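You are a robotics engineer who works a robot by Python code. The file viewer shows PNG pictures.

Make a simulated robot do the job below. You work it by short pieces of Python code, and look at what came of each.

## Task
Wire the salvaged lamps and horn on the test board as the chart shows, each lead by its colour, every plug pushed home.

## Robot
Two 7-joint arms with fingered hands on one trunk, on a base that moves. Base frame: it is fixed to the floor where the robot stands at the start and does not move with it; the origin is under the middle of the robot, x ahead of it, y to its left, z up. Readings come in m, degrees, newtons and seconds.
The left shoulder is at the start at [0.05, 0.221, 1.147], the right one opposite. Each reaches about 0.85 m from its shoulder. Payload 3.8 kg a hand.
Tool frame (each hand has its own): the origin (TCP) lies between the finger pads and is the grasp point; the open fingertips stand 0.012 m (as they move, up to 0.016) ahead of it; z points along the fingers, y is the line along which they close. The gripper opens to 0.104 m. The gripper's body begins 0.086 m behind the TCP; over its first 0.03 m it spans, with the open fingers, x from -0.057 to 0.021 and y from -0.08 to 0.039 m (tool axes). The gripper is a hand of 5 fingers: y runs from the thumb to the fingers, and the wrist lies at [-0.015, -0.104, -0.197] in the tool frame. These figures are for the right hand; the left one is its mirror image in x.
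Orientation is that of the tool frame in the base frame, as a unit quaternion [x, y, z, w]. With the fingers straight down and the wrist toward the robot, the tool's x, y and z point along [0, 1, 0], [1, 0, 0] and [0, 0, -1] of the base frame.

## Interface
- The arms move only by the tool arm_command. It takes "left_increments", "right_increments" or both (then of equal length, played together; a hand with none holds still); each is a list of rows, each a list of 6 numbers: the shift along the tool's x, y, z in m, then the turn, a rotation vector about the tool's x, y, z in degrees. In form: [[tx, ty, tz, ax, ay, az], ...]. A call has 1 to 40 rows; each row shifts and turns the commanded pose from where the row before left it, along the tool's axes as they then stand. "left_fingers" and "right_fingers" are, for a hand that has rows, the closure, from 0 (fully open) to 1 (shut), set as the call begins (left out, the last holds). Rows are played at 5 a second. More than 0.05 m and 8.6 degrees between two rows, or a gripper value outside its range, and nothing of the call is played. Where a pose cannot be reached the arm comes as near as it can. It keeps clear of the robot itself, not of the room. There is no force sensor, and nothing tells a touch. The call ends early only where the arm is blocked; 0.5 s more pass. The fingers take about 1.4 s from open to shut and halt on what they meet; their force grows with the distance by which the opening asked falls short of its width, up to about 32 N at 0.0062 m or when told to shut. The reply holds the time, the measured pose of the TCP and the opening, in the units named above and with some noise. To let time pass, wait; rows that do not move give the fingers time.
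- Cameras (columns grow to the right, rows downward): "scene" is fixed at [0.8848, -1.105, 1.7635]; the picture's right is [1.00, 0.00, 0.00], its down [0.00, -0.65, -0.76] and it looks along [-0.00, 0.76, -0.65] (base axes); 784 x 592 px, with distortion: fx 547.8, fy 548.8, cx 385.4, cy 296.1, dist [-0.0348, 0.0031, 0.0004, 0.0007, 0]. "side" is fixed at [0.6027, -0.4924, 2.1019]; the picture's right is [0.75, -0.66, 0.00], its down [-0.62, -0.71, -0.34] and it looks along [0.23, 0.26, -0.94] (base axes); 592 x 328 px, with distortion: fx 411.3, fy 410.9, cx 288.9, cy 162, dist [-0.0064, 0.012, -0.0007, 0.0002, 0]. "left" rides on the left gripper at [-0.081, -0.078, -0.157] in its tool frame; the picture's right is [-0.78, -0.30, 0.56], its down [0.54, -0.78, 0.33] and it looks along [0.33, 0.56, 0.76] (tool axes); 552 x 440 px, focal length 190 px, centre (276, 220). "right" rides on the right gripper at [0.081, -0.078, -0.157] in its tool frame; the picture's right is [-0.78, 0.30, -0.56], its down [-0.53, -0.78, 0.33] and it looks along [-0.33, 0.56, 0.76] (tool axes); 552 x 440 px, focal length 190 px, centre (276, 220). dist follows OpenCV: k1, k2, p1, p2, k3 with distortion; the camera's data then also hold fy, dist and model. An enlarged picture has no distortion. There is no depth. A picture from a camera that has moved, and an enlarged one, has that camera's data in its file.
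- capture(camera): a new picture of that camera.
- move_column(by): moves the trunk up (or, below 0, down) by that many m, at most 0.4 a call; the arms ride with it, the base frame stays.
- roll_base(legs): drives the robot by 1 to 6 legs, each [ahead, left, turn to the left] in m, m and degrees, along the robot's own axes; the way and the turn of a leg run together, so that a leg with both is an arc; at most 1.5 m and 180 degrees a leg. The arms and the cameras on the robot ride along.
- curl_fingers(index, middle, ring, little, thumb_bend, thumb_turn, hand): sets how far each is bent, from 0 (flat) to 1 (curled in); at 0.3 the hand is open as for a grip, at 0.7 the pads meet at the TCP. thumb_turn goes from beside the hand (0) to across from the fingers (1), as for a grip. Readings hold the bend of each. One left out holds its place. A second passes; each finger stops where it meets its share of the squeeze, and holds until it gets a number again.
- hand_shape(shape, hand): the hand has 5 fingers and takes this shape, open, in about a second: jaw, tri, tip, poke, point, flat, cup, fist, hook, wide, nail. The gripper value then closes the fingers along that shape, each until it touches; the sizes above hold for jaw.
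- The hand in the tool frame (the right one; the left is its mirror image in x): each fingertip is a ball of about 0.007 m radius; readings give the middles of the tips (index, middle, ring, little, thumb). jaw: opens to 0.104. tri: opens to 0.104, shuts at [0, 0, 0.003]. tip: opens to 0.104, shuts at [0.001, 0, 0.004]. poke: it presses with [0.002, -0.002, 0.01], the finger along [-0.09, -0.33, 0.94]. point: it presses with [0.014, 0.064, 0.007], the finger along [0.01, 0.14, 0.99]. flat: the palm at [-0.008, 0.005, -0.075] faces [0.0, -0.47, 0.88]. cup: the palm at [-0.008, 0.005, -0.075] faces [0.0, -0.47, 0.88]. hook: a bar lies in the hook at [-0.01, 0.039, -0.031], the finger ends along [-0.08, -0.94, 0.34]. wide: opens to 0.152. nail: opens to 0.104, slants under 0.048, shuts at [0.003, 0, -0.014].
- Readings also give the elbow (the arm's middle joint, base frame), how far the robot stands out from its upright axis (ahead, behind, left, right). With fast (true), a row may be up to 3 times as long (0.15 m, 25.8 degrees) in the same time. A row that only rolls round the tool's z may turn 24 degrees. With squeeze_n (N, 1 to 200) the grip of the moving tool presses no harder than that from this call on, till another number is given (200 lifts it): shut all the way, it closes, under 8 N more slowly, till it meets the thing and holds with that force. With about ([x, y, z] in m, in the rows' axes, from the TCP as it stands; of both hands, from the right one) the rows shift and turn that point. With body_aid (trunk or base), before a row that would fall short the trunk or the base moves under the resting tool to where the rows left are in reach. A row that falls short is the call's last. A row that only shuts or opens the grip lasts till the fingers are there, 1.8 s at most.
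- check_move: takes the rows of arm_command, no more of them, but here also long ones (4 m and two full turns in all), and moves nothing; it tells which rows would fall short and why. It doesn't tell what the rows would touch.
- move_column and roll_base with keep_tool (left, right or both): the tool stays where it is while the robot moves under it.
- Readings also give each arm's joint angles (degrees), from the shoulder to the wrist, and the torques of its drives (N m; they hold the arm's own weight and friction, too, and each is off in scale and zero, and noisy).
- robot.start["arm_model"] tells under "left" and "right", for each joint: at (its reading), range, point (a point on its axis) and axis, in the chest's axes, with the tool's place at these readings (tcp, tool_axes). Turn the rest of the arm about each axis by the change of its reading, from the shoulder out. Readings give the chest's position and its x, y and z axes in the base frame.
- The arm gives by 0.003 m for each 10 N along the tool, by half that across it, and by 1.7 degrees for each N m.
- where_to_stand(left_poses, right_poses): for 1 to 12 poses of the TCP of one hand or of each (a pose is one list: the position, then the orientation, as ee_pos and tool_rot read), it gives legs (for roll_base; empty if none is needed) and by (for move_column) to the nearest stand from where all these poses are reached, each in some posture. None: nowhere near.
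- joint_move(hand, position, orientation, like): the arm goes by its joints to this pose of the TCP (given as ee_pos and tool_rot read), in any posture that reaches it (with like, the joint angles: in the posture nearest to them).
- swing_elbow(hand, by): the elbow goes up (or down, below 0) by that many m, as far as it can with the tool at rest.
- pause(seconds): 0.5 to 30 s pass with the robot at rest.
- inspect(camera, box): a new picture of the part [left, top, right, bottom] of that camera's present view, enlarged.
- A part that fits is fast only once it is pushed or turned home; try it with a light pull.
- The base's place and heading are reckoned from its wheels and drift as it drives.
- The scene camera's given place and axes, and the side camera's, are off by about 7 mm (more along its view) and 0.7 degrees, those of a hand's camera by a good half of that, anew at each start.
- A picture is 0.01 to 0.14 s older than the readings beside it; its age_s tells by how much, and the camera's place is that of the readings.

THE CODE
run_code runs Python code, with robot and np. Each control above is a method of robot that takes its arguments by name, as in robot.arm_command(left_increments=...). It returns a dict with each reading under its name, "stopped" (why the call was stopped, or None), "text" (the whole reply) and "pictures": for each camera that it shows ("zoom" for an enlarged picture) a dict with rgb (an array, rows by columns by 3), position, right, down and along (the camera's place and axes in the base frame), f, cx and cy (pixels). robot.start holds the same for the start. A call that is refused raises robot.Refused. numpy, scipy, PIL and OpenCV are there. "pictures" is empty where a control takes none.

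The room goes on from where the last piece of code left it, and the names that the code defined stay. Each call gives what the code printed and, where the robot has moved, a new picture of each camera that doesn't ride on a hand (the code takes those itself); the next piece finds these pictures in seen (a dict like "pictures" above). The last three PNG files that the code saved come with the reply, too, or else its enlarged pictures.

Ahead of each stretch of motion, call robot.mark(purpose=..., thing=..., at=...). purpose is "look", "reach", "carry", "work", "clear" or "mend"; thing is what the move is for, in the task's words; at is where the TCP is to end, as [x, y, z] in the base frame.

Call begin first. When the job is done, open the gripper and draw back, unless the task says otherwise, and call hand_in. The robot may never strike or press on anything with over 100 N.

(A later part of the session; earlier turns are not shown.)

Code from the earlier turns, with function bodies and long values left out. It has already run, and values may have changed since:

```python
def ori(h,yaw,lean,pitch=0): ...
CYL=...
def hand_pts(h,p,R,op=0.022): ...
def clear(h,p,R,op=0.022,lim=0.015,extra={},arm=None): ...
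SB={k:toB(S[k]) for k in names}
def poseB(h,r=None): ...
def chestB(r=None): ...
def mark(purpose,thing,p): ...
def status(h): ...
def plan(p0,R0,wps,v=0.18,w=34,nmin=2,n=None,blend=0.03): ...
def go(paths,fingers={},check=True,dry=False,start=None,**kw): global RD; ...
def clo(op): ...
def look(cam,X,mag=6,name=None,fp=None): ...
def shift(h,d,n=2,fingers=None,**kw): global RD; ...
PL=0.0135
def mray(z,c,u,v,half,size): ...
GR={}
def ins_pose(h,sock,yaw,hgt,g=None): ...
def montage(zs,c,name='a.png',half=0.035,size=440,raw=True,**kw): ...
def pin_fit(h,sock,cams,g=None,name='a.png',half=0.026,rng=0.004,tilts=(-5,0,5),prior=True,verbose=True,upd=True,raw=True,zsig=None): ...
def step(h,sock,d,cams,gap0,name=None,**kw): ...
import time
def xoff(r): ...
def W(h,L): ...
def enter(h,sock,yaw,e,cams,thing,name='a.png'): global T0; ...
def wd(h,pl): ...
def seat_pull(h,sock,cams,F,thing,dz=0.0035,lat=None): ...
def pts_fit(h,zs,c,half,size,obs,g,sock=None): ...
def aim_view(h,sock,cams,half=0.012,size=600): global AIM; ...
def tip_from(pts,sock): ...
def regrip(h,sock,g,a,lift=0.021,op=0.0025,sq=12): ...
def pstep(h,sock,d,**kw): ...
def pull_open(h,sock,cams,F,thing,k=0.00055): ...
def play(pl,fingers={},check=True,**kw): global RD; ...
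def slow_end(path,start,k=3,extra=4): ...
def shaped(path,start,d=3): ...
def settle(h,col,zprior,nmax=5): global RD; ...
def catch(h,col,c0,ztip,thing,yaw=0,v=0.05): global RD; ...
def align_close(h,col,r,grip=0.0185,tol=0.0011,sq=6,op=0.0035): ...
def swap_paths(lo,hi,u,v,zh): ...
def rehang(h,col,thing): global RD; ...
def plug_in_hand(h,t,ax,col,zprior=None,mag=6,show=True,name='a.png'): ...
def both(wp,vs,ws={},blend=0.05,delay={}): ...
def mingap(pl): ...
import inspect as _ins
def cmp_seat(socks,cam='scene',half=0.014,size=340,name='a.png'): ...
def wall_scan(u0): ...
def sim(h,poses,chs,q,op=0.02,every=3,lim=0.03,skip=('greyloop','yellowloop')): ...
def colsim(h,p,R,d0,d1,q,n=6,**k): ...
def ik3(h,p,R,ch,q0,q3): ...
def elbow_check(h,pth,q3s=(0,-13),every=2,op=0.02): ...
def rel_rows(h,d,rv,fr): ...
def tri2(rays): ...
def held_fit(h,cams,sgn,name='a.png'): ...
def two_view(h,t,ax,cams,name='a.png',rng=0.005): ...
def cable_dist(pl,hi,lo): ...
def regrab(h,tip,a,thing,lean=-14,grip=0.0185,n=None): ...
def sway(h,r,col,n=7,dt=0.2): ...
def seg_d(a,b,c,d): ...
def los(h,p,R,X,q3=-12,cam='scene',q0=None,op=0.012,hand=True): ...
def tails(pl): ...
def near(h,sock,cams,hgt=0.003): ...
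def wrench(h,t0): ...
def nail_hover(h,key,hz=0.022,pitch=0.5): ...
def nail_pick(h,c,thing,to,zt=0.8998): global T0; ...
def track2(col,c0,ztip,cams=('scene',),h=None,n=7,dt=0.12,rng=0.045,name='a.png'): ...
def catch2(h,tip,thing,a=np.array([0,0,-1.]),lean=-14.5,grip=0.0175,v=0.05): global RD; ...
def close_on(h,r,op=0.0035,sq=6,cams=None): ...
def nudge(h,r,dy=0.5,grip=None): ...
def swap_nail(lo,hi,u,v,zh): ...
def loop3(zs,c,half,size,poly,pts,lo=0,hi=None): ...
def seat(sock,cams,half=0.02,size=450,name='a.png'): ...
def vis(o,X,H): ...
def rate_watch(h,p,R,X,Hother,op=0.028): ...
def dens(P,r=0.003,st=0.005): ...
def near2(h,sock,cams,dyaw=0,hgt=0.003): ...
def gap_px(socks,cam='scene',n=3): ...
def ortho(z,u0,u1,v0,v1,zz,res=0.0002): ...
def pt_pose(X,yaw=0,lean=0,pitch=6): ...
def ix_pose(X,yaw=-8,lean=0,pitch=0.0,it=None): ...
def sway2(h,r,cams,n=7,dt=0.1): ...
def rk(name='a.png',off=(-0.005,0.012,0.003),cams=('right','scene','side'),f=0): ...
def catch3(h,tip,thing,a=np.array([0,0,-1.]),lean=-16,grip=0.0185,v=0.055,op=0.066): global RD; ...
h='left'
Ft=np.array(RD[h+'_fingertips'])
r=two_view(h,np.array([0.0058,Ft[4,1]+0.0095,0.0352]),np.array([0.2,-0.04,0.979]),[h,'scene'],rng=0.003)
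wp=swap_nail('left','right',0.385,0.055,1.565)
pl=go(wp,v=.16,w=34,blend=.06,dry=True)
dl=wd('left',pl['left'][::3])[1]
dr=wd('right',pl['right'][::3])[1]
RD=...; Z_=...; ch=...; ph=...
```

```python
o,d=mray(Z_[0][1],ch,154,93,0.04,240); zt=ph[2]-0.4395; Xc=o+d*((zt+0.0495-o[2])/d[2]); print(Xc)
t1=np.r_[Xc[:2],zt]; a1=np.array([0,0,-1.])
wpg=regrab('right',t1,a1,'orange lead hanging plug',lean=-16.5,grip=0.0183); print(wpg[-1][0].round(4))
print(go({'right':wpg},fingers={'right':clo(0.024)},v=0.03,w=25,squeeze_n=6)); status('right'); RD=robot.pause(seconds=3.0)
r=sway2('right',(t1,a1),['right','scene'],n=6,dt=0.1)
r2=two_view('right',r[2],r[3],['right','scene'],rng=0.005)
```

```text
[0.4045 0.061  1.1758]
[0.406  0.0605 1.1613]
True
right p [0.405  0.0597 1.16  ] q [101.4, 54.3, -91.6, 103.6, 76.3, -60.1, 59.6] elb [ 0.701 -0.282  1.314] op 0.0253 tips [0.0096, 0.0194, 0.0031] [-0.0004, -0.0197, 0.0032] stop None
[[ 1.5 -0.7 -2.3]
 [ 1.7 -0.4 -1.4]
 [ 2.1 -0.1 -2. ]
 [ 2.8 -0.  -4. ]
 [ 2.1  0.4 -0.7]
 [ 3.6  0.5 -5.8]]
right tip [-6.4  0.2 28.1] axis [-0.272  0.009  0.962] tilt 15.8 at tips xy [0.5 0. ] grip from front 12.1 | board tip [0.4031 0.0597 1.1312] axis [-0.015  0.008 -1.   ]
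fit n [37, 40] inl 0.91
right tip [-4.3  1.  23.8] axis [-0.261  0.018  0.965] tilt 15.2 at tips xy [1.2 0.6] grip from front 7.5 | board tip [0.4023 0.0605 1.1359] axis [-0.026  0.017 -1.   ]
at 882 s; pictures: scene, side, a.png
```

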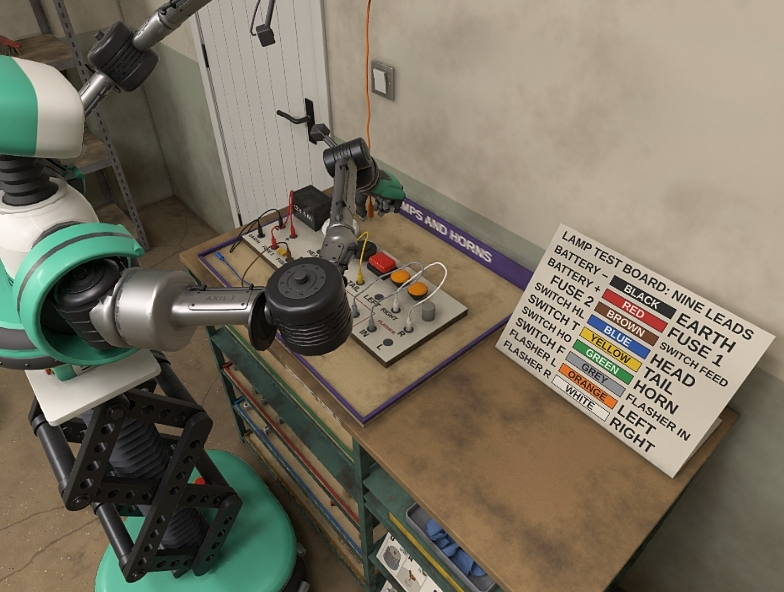

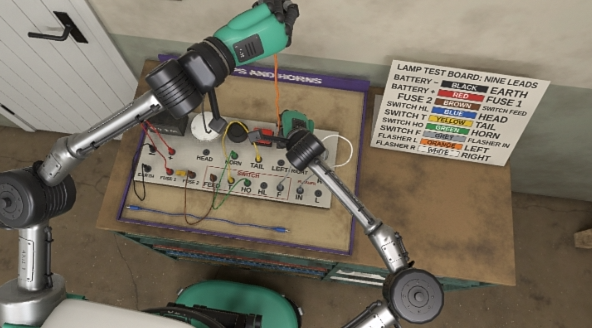

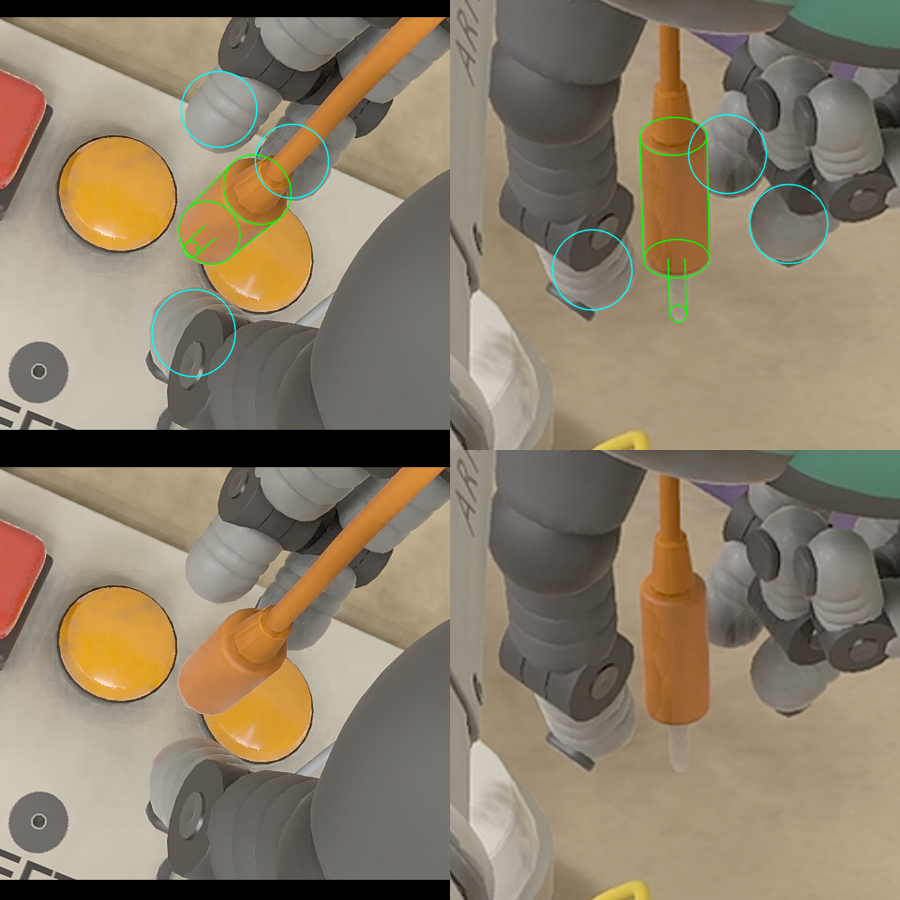

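```python
exec(_ins.getsource(nudge).replace('-0.003,0.003','-0.012,0.012').replace('def nudge(','def nudge2('))
t_,ax_=nudge2('right',r2,grip=0.0183); r=two_view('right',t_,ax_,['right','scene'],rng=0.003,name='a.png')
pl_=poseB('left')[0]; montage([look('side',pl_,3),look('left',pl_,3),look('right',pl_,6)],pl_,half=0.06,size=460,raw=False,name='b.png')
```

```text
nudge [-0.6  0.1 10.8] lean now -16.5
fit n [34, 37] inl 0.96
right tip [-8.5 -0.2 33.6] axis [-0.259  0.02   0.966] tilt 15.1 at tips xy [-0.4 -0.8] grip from front 17.7 | board tip [0.4039 0.0589 1.1372] axis [-0.025  0.018 -1.   ]
at 883 s; pictures: scene, side, a.png, b.png
```

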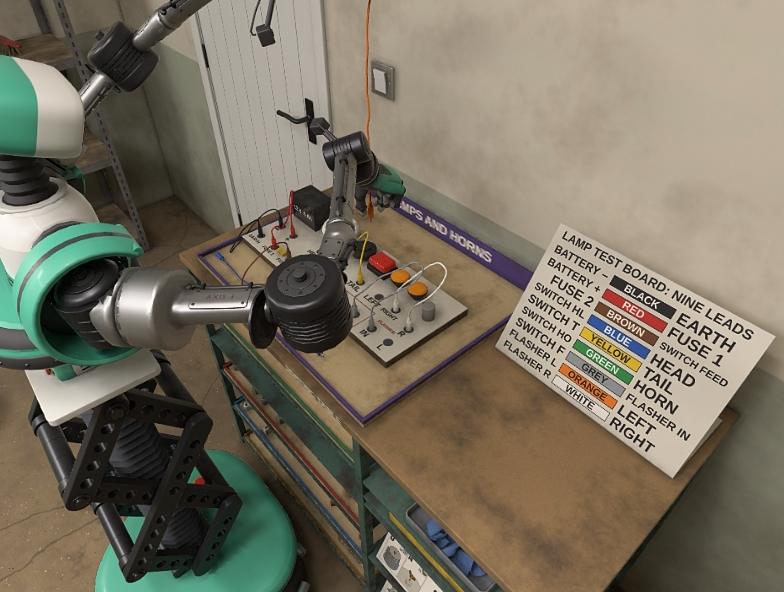

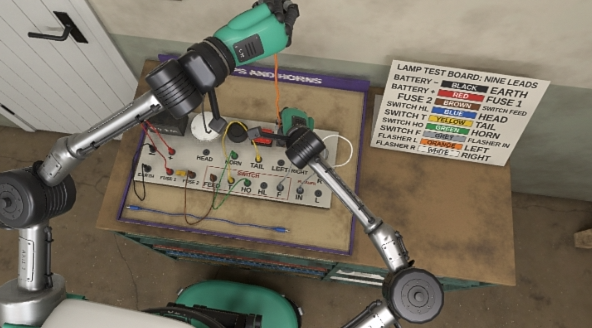

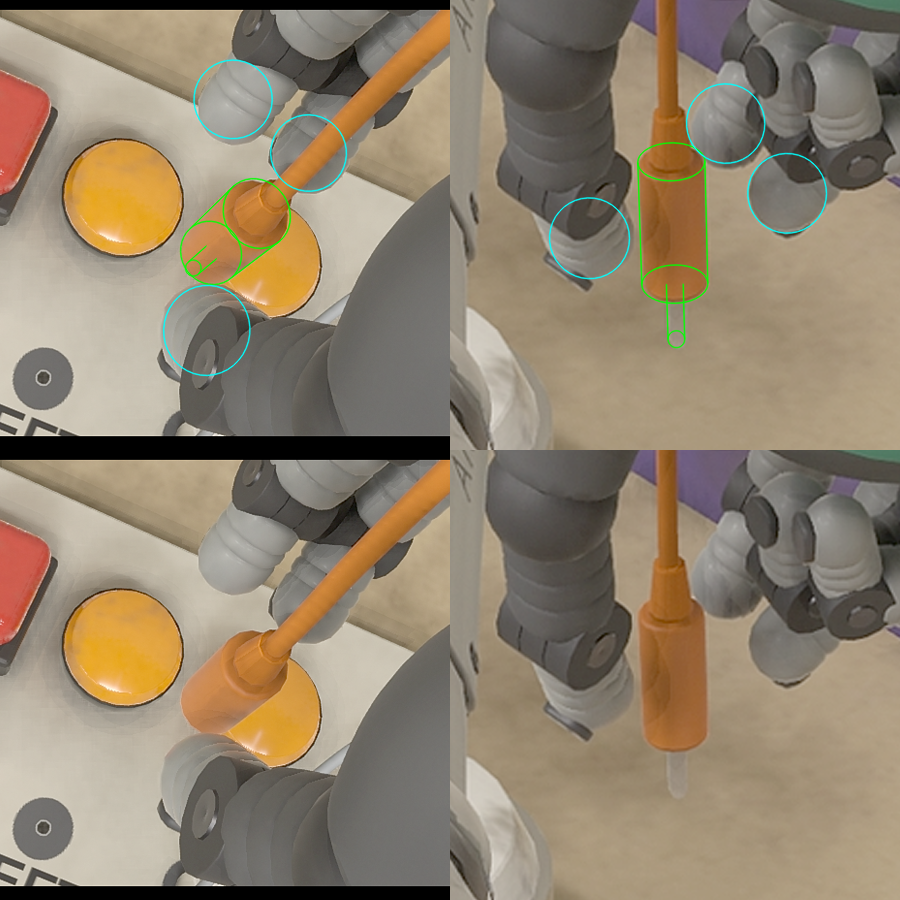

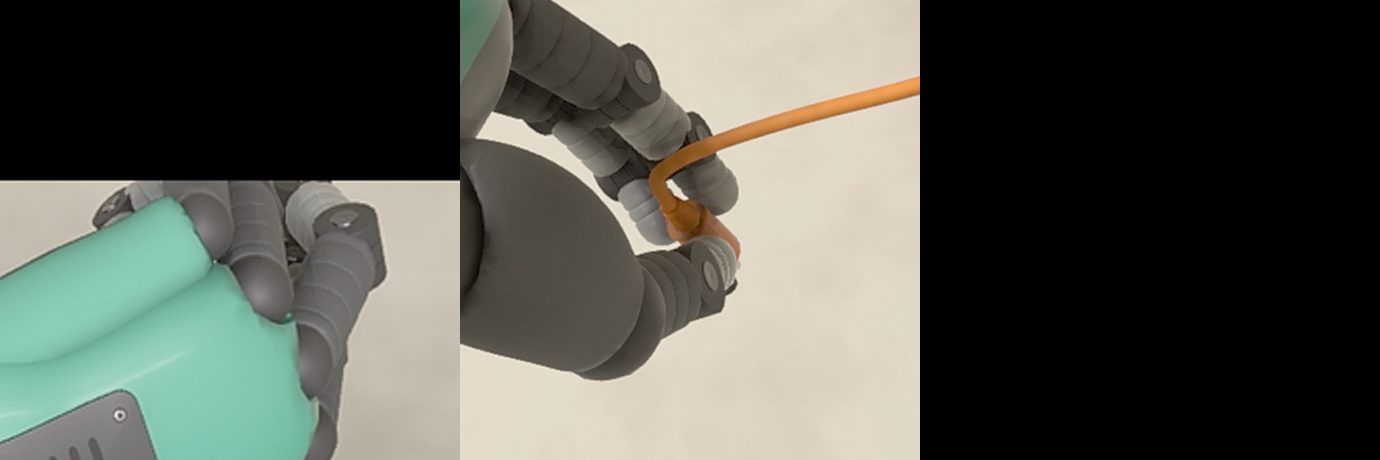

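```python
r=close_on('right',r)
X=SB['L']
for s in('R','IN','RIGHT','F','TAIL','HO'): CYL['tail'+s]=(SB[s][0],SB[s][1],0.004,0.965)
for yaw in(-60,-45,-30,-15,0,40):
    p,R=ins_pose('right','L',yaw,-PL); o=[]
    for q3 in(-30,-70):
        q,e,P=ik3('right',p,R,chestB(),[30,40,q3,100,20,-80,60],q3); o.append((q.round(0).tolist(),los('right',*ins_pose('right','L',yaw,0.003),X+[0,0,0.008],q3,q0=q)))
    print(yaw,[c for c in clear('right',p,R,0.012,lim=0.02) if c[2]!='board'],o)
```

```text
tips [[0.0081, 0.0097, 0.0035], [-0.009, 0.0081, 0.0023], [-0.0003, -0.0106, 0.0019]]
fit n [20, 25] inl 0.98
right tip [-7.  -2.5 33.4] axis [-0.227 -0.092  0.969] tilt 14.2 at tips xy [0.  0.4] grip from front 17.3 | board tip [0.4025 0.0567 1.1381] axis [-0.06  -0.093 -0.994]
-60 [] [([17.0, 33.0, -30.0, 112.0, -6.0, -97.0, 93.0], (-5, 4)), ([49.0, 53.0, -70.0, 112.0, 18.0, -94.0, 120.0], (-5, 4))]
-45 [] [([15.0, 42.0, -30.0, 116.0, 3.0, -85.0, 87.0], (-3, 4)), ([48.0, 60.0, -70.0, 116.0, 18.0, -80.0, 110.0], (-3, 4))]
-30 [] [([14.0, 52.0, -30.0, 117.0, 14.0, -71.0, 78.0], (0, 4)), ([47.0, 66.0, -70.0, 117.0, 21.0, -65.0, 99.0], (0, 4))]
-15 [] [([14.0, 59.0, -30.0, 115.0, 26.0, -57.0, 65.0], (9, 4)), ([47.0, 71.0, -70.0, 115.0, 27.0, -49.0, 84.0], (9, 4))]
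0 [] [([15.0, 63.0, -30.0, 111.0, 43.0, -46.0, 44.0], (8, 4)), ([48.0, 73.0, -70.0, 111.0, 42.0, -36.0, 61.0], (8, 4))]
40 [(7, 'mid', 'tailR'), (7, 'ring', 'tailR'), (10, 'mid', 'plugR'), (10, 'ring', 'plugR')] [([26.0, 56.0, -30.0, 91.0, 91.0, -56.0, -29.0], (-18, 0)), ([54.0, 68.0, -70.0, 91.0, 110.0, -41.0, -32.0], (-14, 0))]
at 884 s; pictures: scene, side, a.png
```

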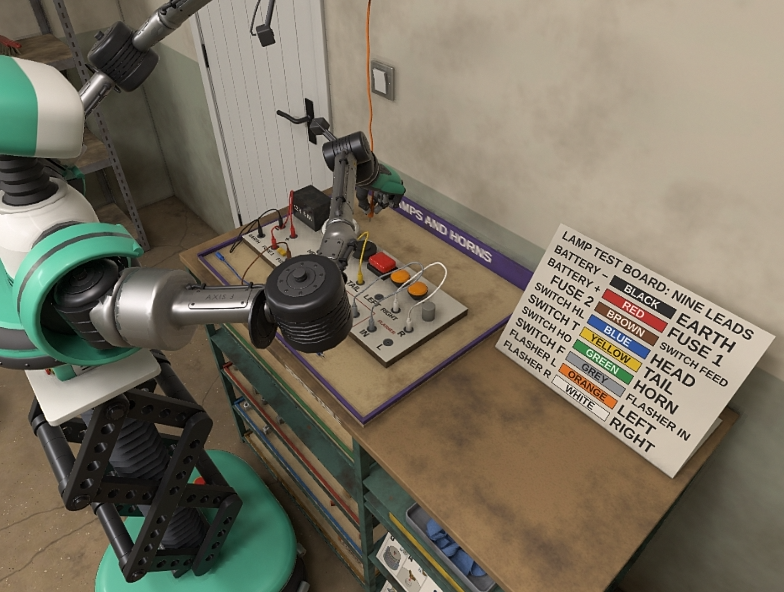

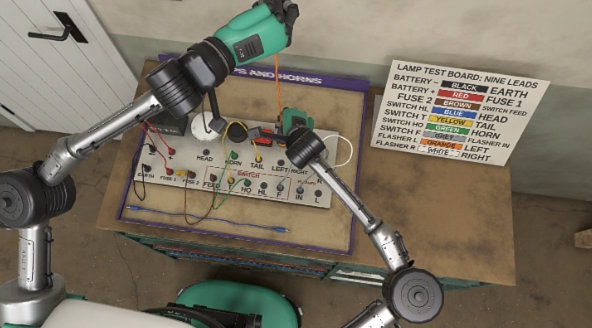

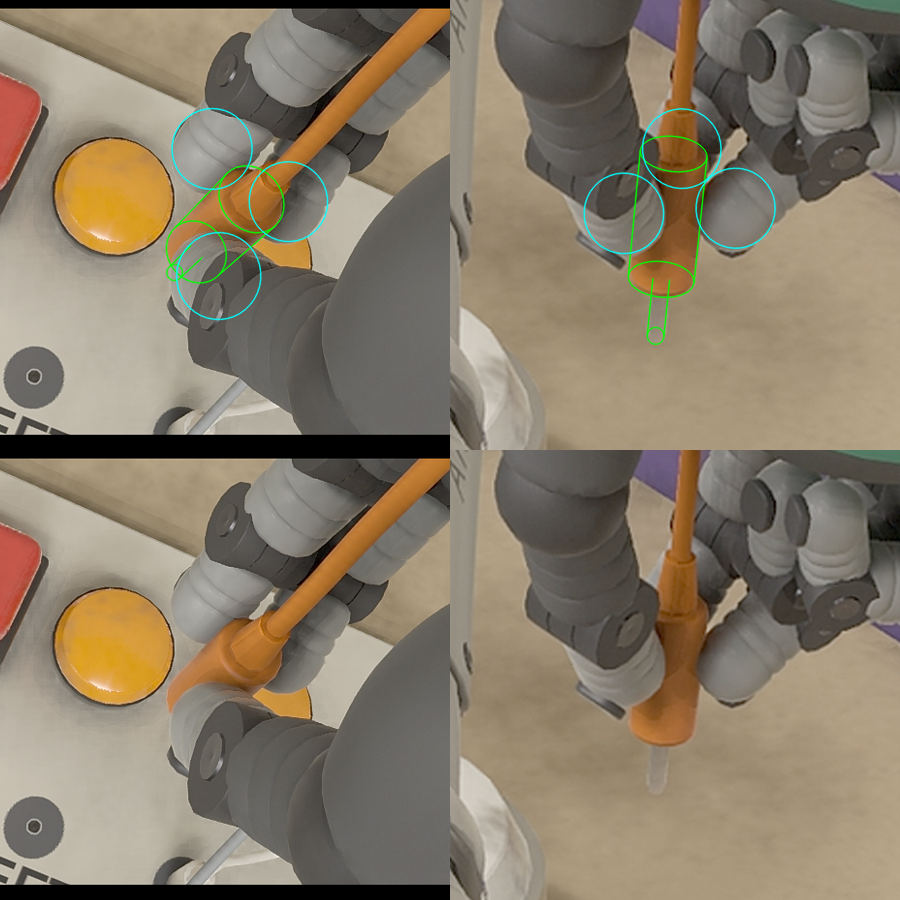

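```python
YR=-10; tgt=ins_pose('right','L',YR,0.012)
wp={'right':[(np.array([0.49,0.015,1.165]),ori('right',-4,-6,2)),(np.array([0.56,-0.025,1.10]),ori('right',-8,7,4)),(tgt[0]+[0.026,-0.012,0.045],tgt[1]),(tgt[0]+[0.003,-0.001,0.008],tgt[1]),tgt],
    'left':W('left',[((0.375,0.075,1.41),(-56,38,10)),((0.35,0.04,1.26),(-28,2,0)),((0.34,0.02,1.14),(-10,-24,0))])}
pR=slow_end(plan(*poseB('right'),wp['right'],v=0.11,w=30,blend=0.04),poseB('right'),k=3,extra=3); pR=[poseB('right')]*4+pR; pL=plan(*poseB('left'),wp['left'],v=0.13,w=34,blend=0.05)
n=max(len(pL),len(pR)); pl={'left':pL+[pL[-1]]*(n-len(pL)),'right':pR+[pR[-1]]*(n-len(pR))}; print(n); m=mingap(pl); tails(pl)
print([clear('right',*x,0.012,lim=0.015) for x in pl['right'][-8::2]])
HR_=np.vstack(list(hand_pts('right',*ins_pose('right','L',YR,0.003),0.008).values())); print(rate_watch('left',*pL[-1],X,HR_,op=0.008))
if m>0.04:
    mark('carry','orange lead plug to L',tgt[0])
    if play(pl):
        status('left'); status('right'); print(RD['left_fingertips'],RD['right_fingertips'])
        cams=['right','left','scene']; tip,a,zs=pin_fit('right','L',cams,rng=0.005,tilts=(-12,-8,-4,0,4,8,12))
```

```text
25
min gap 0.083 dist [0.39, 0.36, 0.31, 0.26, 0.24, 0.24, 0.26, 0.27, 0.26, 0.25, 0.26, 0.26, 0.26]
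tail to tail [0.376, 0.364, 0.343, 0.319, 0.295, 0.272, 0.253, 0.239, 0.23, 0.229, 0.233, 0.24, 0.249, 0.257, 0.259, 0.258, 0.256, 0.256, 0.254, 0.254, 0.255, 0.257, 0.257, 0.258, 0.258]
[[], [], [], []]
{'px': array([106.,  38.]), 'dist': np.float64(0.447), 'az': -163, 'el': 64, 'vo': 7, 'vs': 53, 'gap': 128}
left p [0.3394 0.02   1.1396] q [89.5, 28.3, -82.4, 100.0, 63.7, -61.5, 74.7] elb [-0.07  -0.197  1.275] op 0.0055 tips [-0.0079, 0.0079, 0.0037] [0.0001, -0.0102, 0.0024] stop None
right p [ 0.5241 -0.0009  0.961 ] q [82.8, 74.0, -105.3, 116.6, 34.3, -41.9, 84.9] elb [ 0.755 -0.368  1.257] op 0.0067 tips [0.0087, 0.0092, 0.0027] [-0.001, -0.0116, 0.003] stop None
[[-0.0079, 0.0079, 0.0037], [0.0095, 0.0098, 0.0047], [0.0247, -0.0045, -0.066], [0.037, -0.0058, -0.07], [0.0001, -0.0102, 0.0024]] [[0.0087, 0.0092, 0.0027], [-0.009, 0.0081, 0.0023], [-0.0259, -0.0051, -0.0656], [-0.0368, -0.0064, -0.0705], [-0.001, -0.0116, 0.003]]
right [-1.4  0.8] 50; left [-1.7 -0.7] 60; fit n [17, 13, 14] inl 0.96
right tip [-2.5 -0.1 35.5] axis [-0.124 -0.046  0.991] tilt 7.6 at tips xy [1.5 1.4] grip from front 18.8 | board tip [0.5189 0.0032 0.926 ] axis [-0.1    0.064 -0.993]
  pin - socket (mm) [-5.37  3.32 11.38] lean (u,v) [ 5.7 -3.6]
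at 890 s; pictures: scene, side, a.png
```

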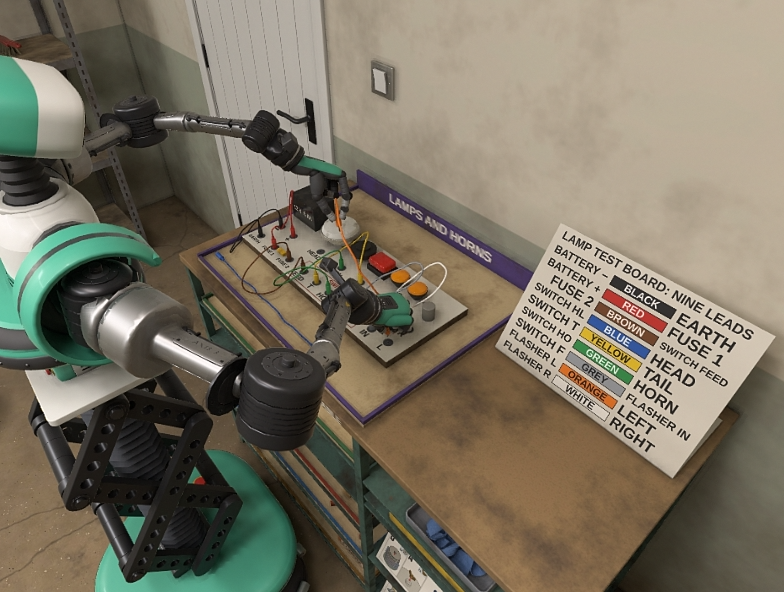

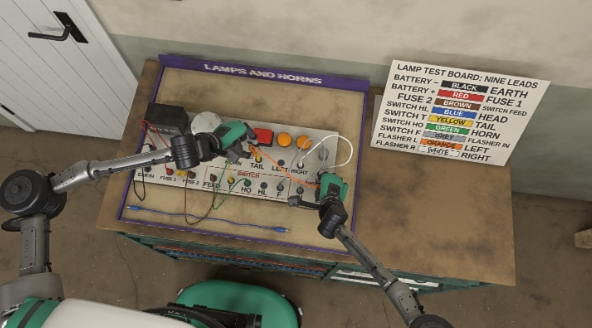

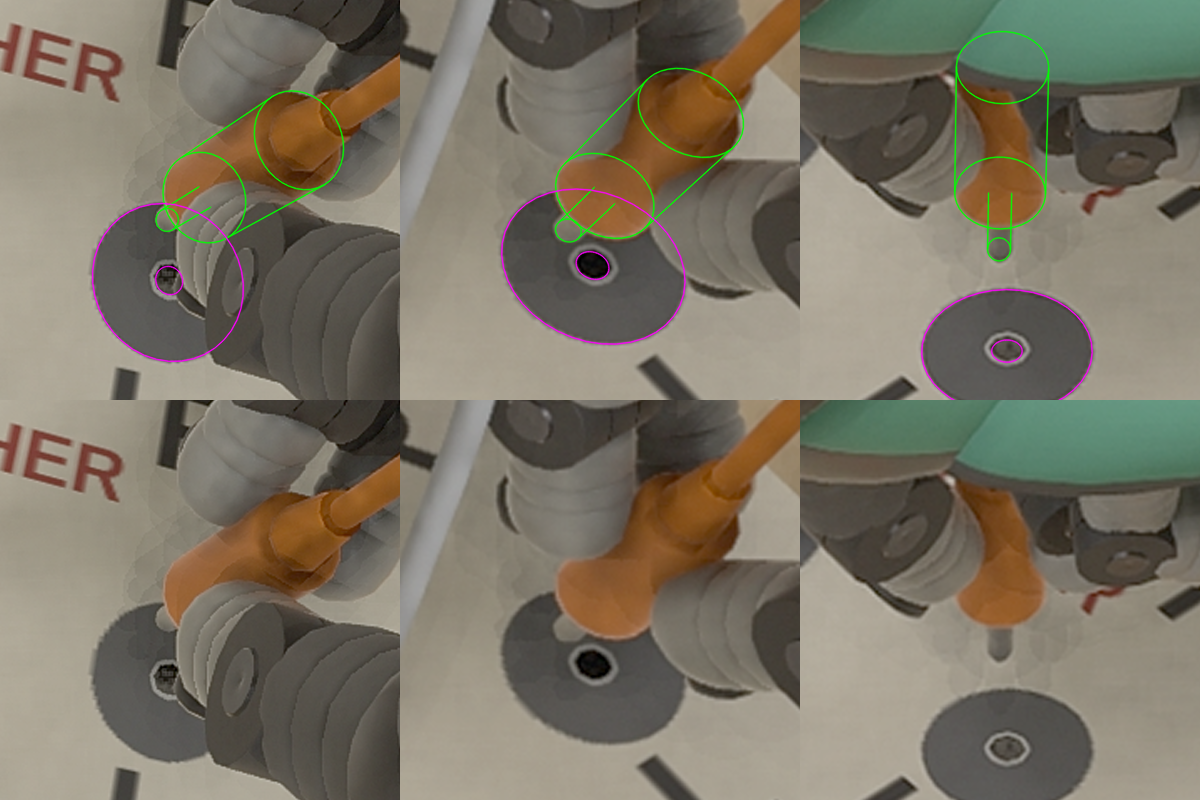

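```python
print(clear('right',*ins_pose('right','L',YR,-PL),0.008,lim=0.02))
e=near2('right','L',cams,dyaw=0,hgt=0.003)
```

```text
[(12, 'idxtip', 'board'), (12, 'thtip', 'board')]
right [-0.1  0.6] 57; left [-1.6 -0.8] 63; fit n [17, 16, 12] inl 0.96
  pin - socket (mm) [0.61 0.64 2.04] lean (u,v) [-0.1 -0.1] in tool [-3.9  0.2 36.2]
at 891 s; pictures: scene, side, a.png
```

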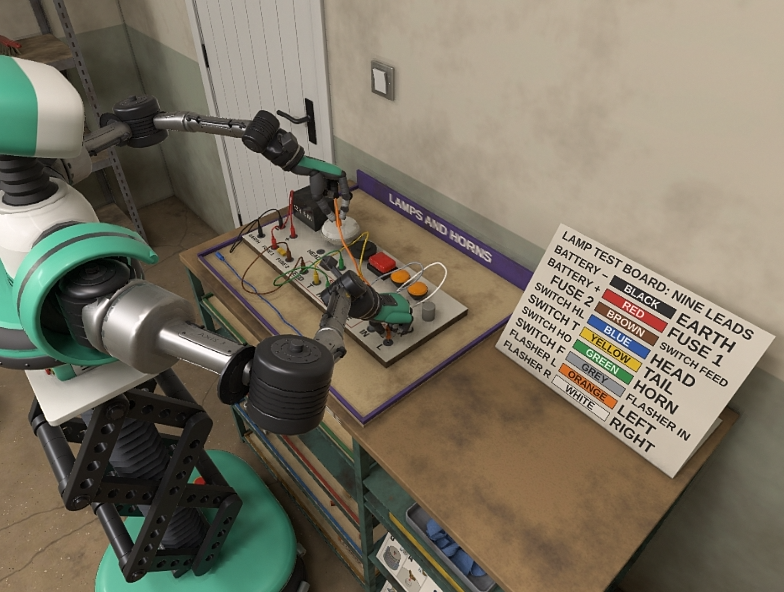

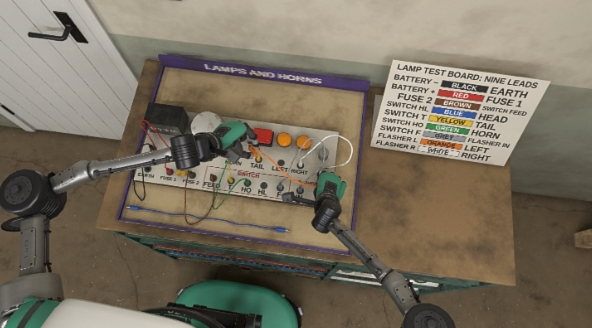

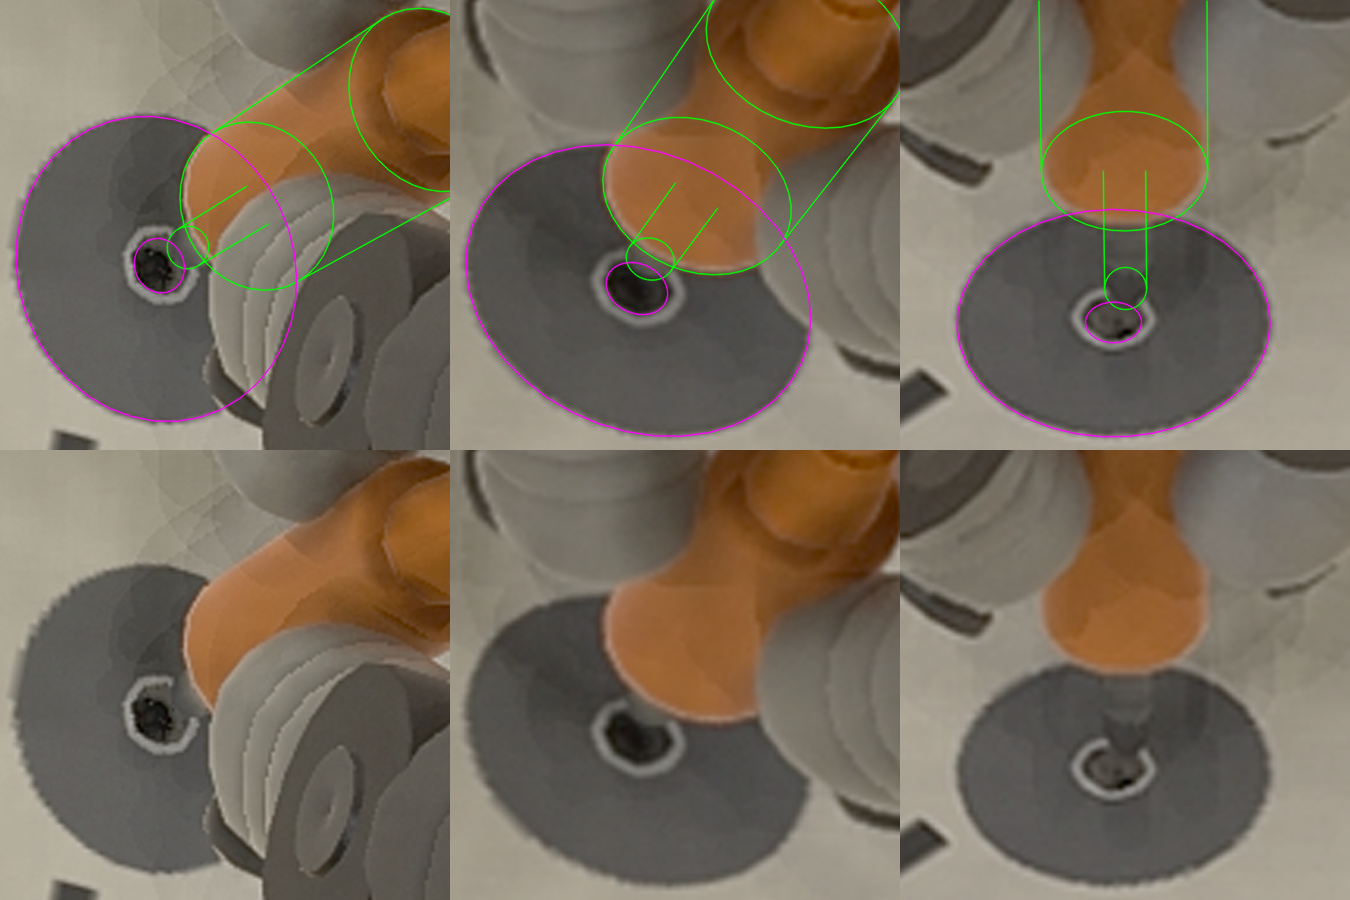

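```python
e=np.array([0.0007,0.00065,0.0022])
g,a,F=enter('right','L',YR,e,cams,'orange lead plug into L',name='b.png'); print(RD['right_fingertips'])
if g<0.0112 and F[2]<6 and np.degrees(np.linalg.norm(a[:2]))<6:
    g,a,F=step('right','L',np.r_[np.clip(a[:2]*0.012,-0.001,0.001)+[0,-0.0004],-0.0075],cams,0.005,name='a.png',fingers=1,squeeze_n=10); print(RD['right_fingertips'])
```

```text
F [0.1 0.8 3.8] [[-5.9, 9.3, 28.7], [11.3, 5.1, 26.8], [-0.6, -11.9, 28.0]]
right shift [-0.8  0. ] 49; left shift [-1.7 -0.6] 47; fit n [18, 3, 10] inl 0.93
L gap 11.5 mm (search 11.0) lean (u,v) deg [-5.  -6.3]
[[0.0087, 0.0092, 0.0027], [-0.009, 0.0081, 0.0023], [-0.0259, -0.0051, -0.0656], [-0.0368, -0.0064, -0.0705], [-0.0002, -0.0107, 0.0013]]
at 892 s; pictures: scene, side, b.png
```

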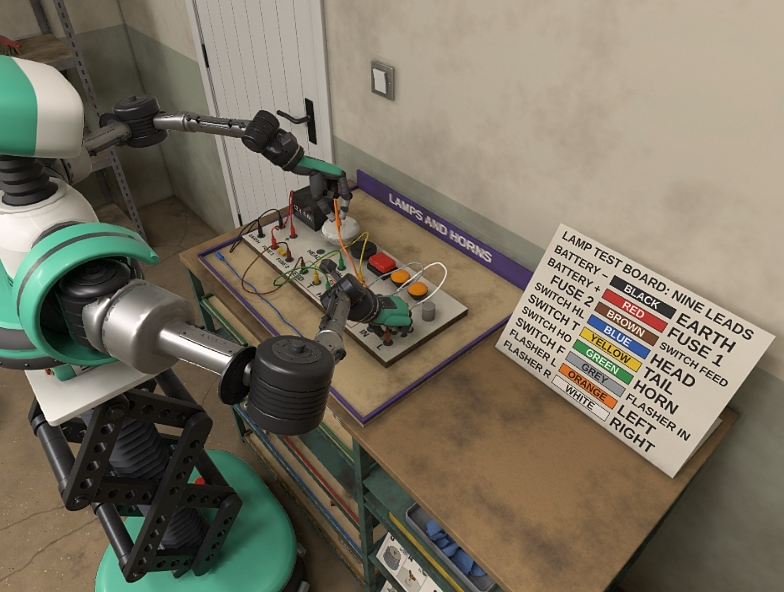

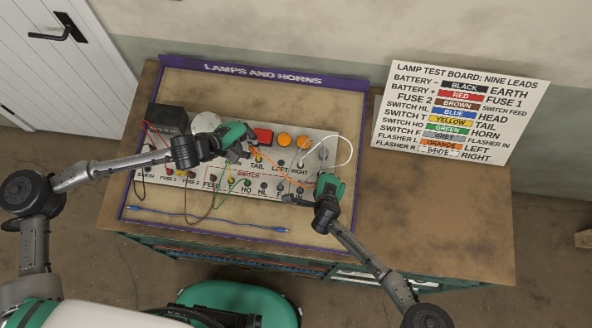

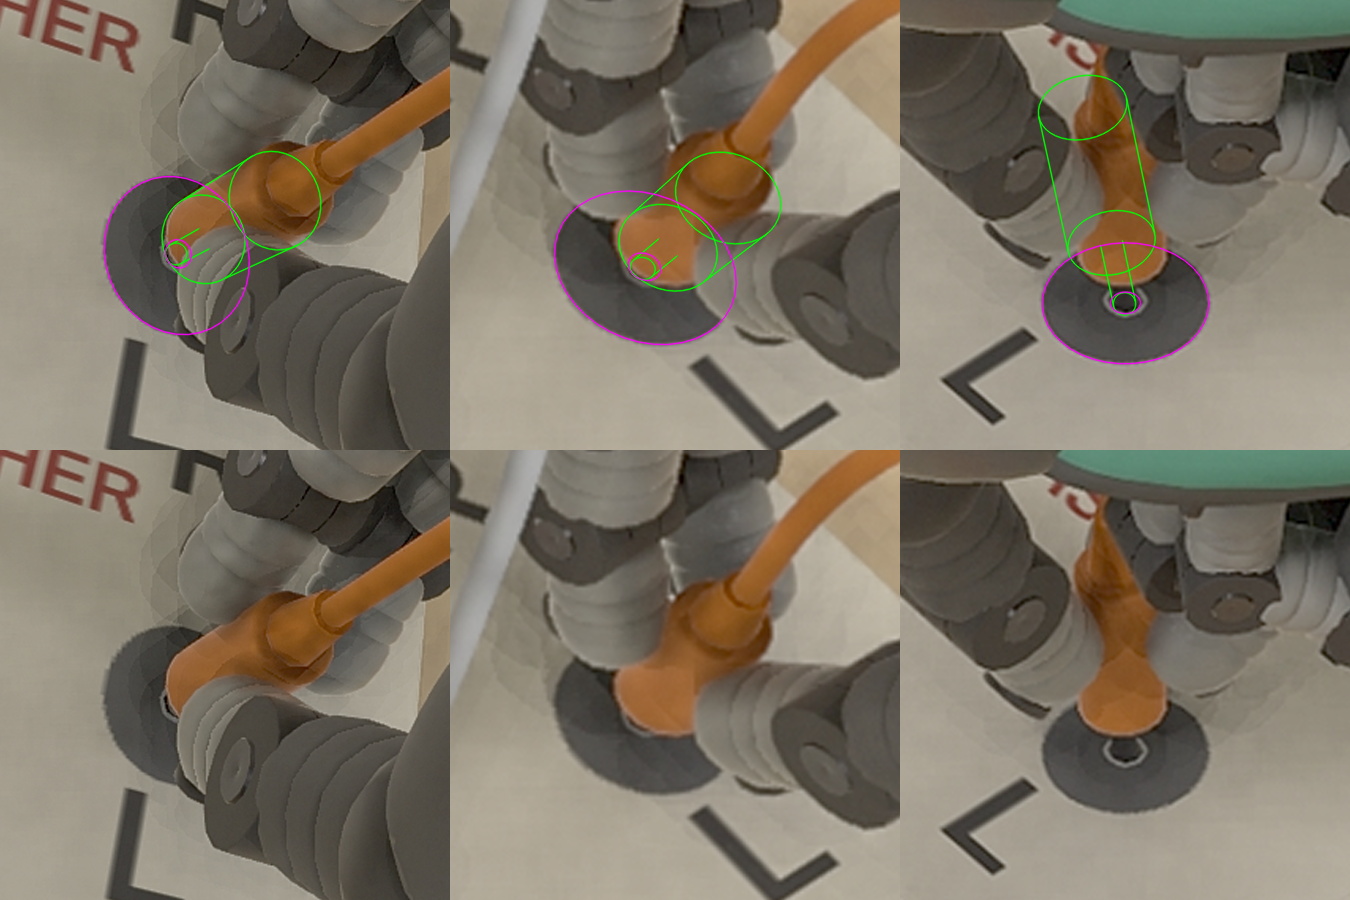

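```python
F=pstep('right','L',[0.0003,0.0,-0.0075],fingers=1,squeeze_n=10)
seat('L',['right','left','scene'])
```

```text
cmd [ 0.3  0.  -7.5] moved [ 0.8  0.5 -4.9] F [0.5 0.3 8.8] [[-5.6, 9.5, 22.1], [13.0, 5.0, 20.7], [-0.6, -9.1, 23.3]] [ 0.0088  0.0076 -0.0086]
at 893 s; pictures: scene, side, a.png
```

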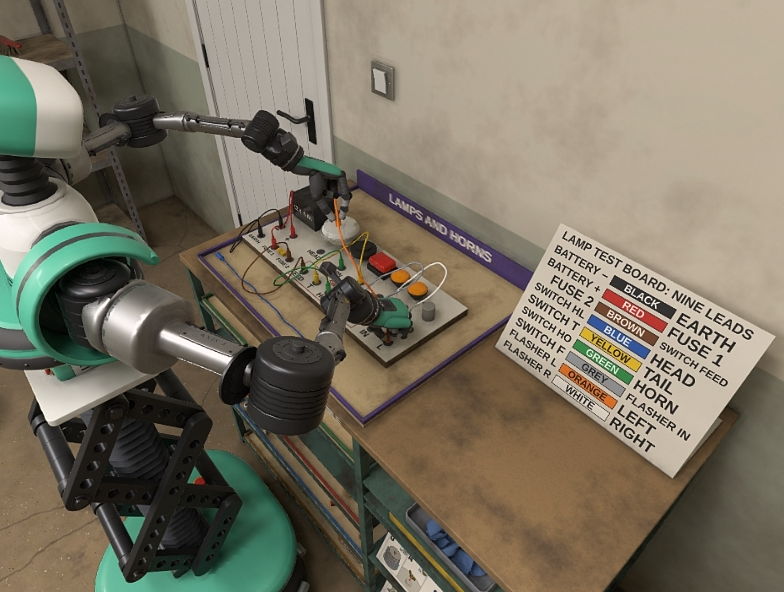

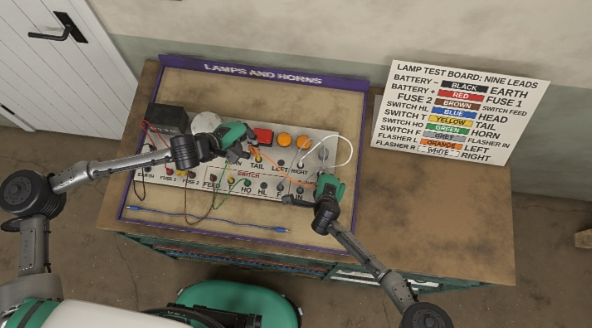

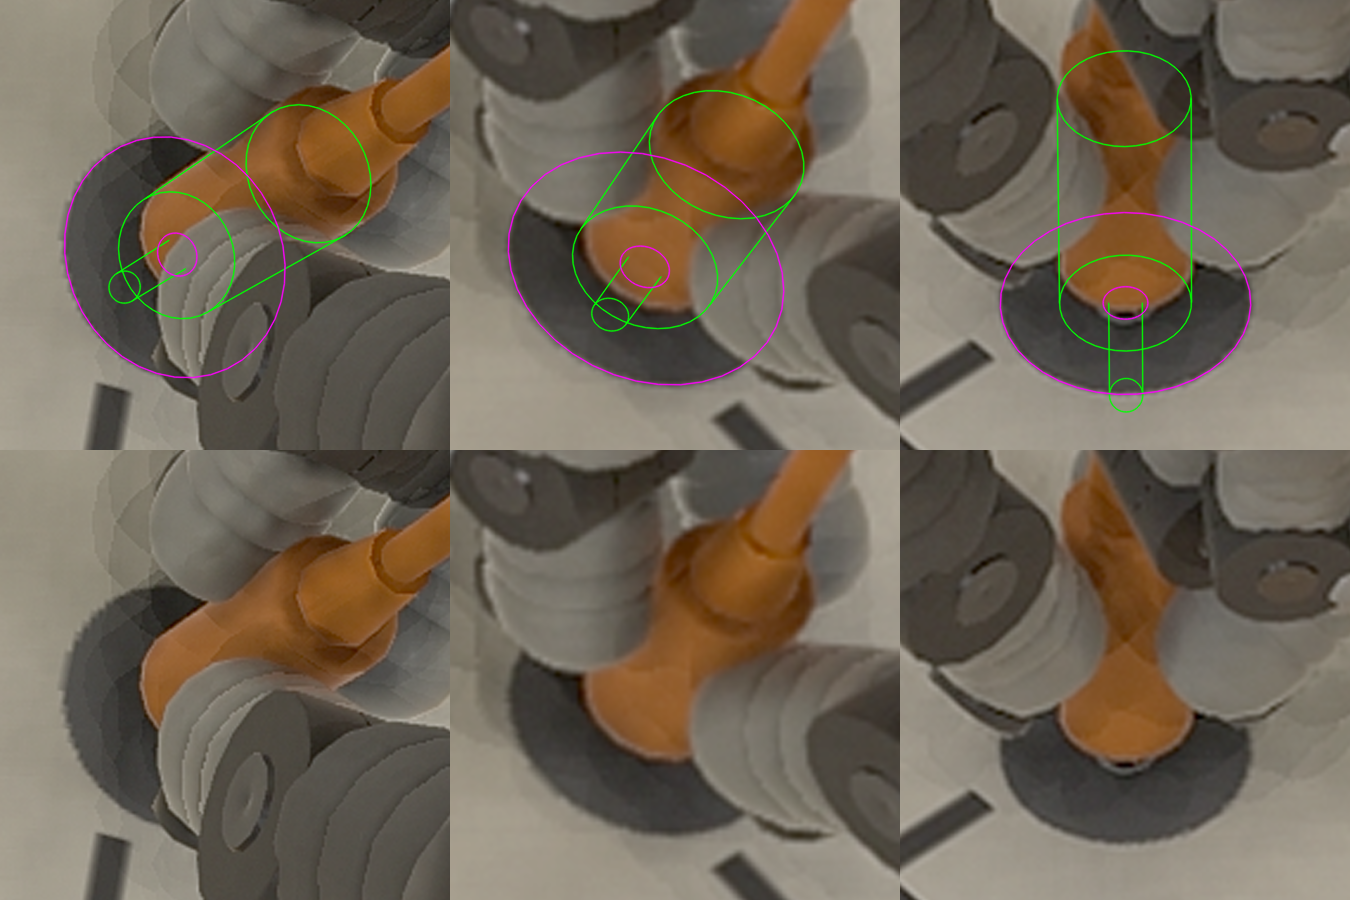

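```python
F=pstep('right','L',[-0.0003,-0.0009,-0.007])
seat('L',['right','left','scene'])
```

```text
cmd [-0.3 -0.9 -7. ] moved [-0.9 -1.1 -7.2] F [1.4 2.1 7.7] [[-6.6, 7.6, 14.9], [11.8, 1.9, 13.5], [-0.3, -11.2, 15.4]] [ 0.0079  0.0056 -0.0094]
at 894 s; pictures: scene, side, a.png
```

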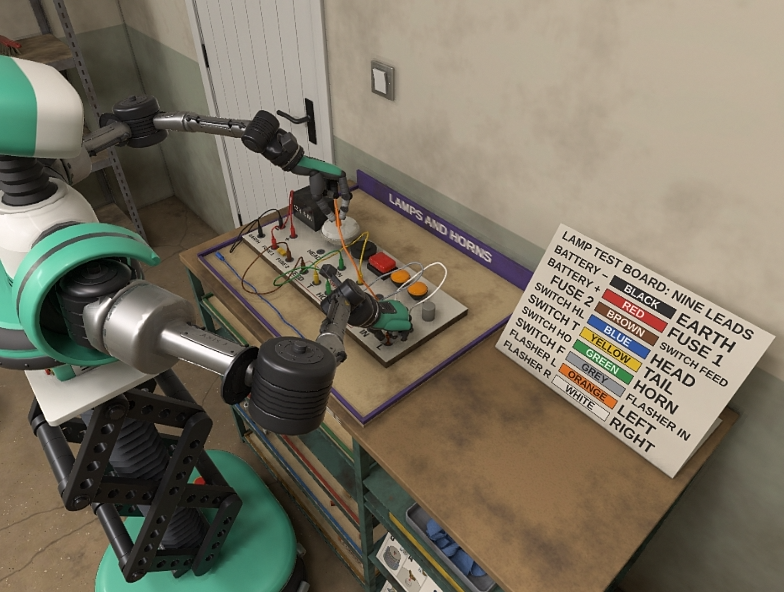

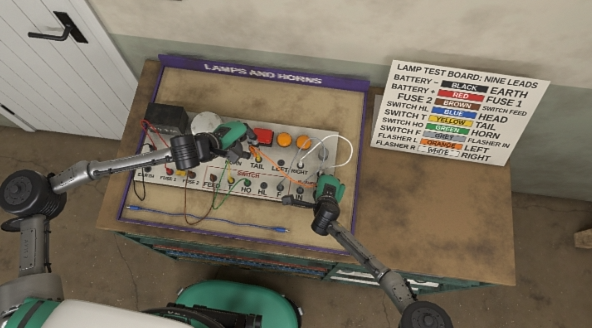

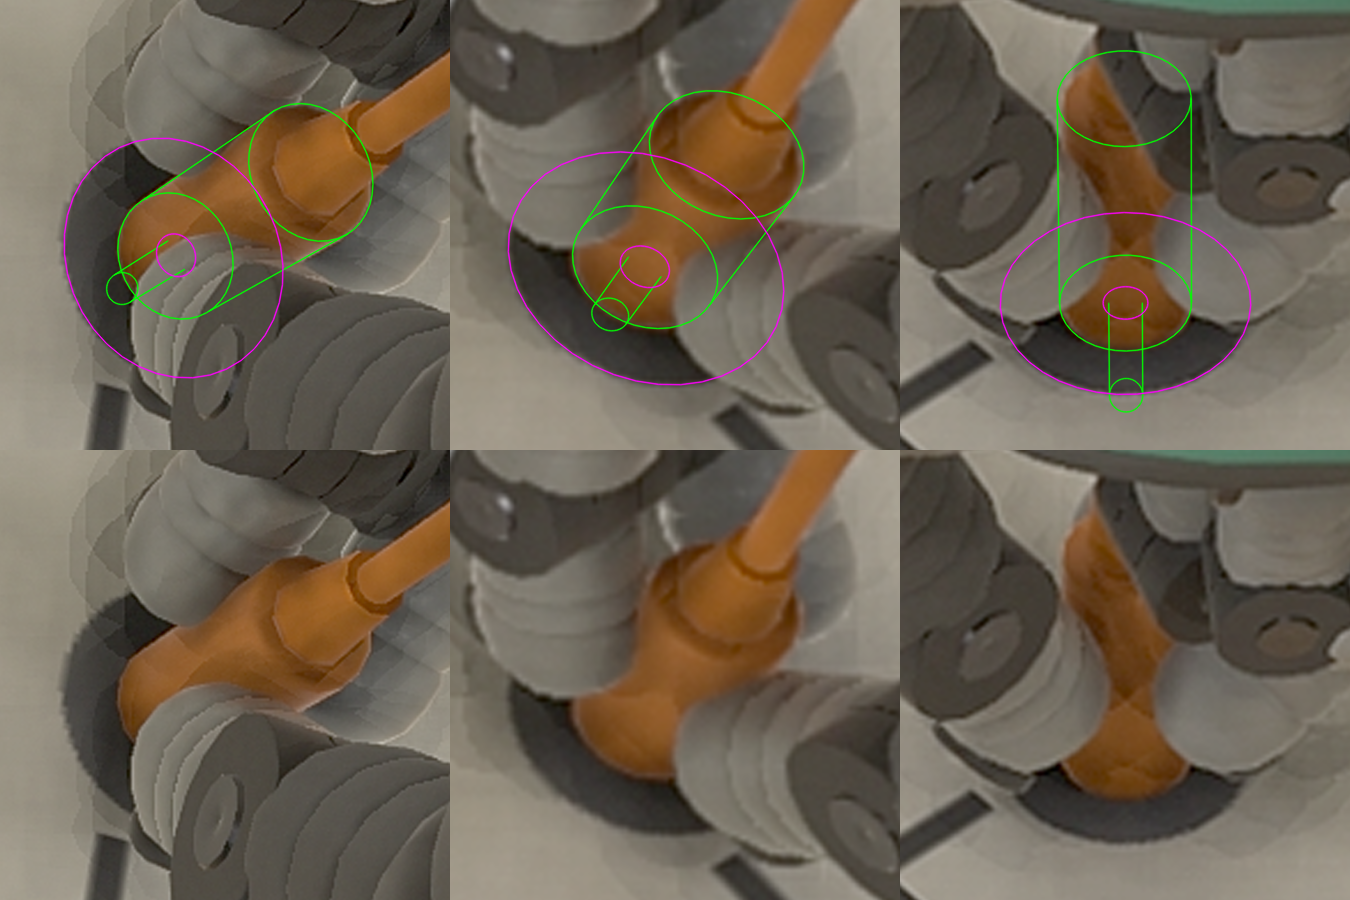

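```python
g,a=pull_open('right','L',cams,F,'orange lead plug in L',k=0.0008)
CYL['plugL']=(SB['L'][0],SB['L'][1],0.006,0.951); print(gap_px(['L','R','IN']))
c=np.array([0.45,0.05,1.02]); zs=[look('side',c,3),look('left',c,1.5),look('right',c,1.1)]
montage(zs,c,name='b.png',half=0.13,size=500,raw=False)
```

```text
pull [ 2.1  1.9 -2.5] [[-6.4, 7.4, 16.0], [10.8, 3.6, 14.1], [0.0, -11.6, 15.9]]
0.0284
right shift [-0.9 -0.2] 59; left shift [-0.8 -1. ] 69; fit n [21, 24, 21] inl 0.91
L gap -0.8 mm (search -0.5) lean (u,v) deg [0.2 0.5]
{'L': 0.66, 'R': -0.94, 'IN': 4.95}
at 897 s; pictures: scene, side, a.png, b.png
```

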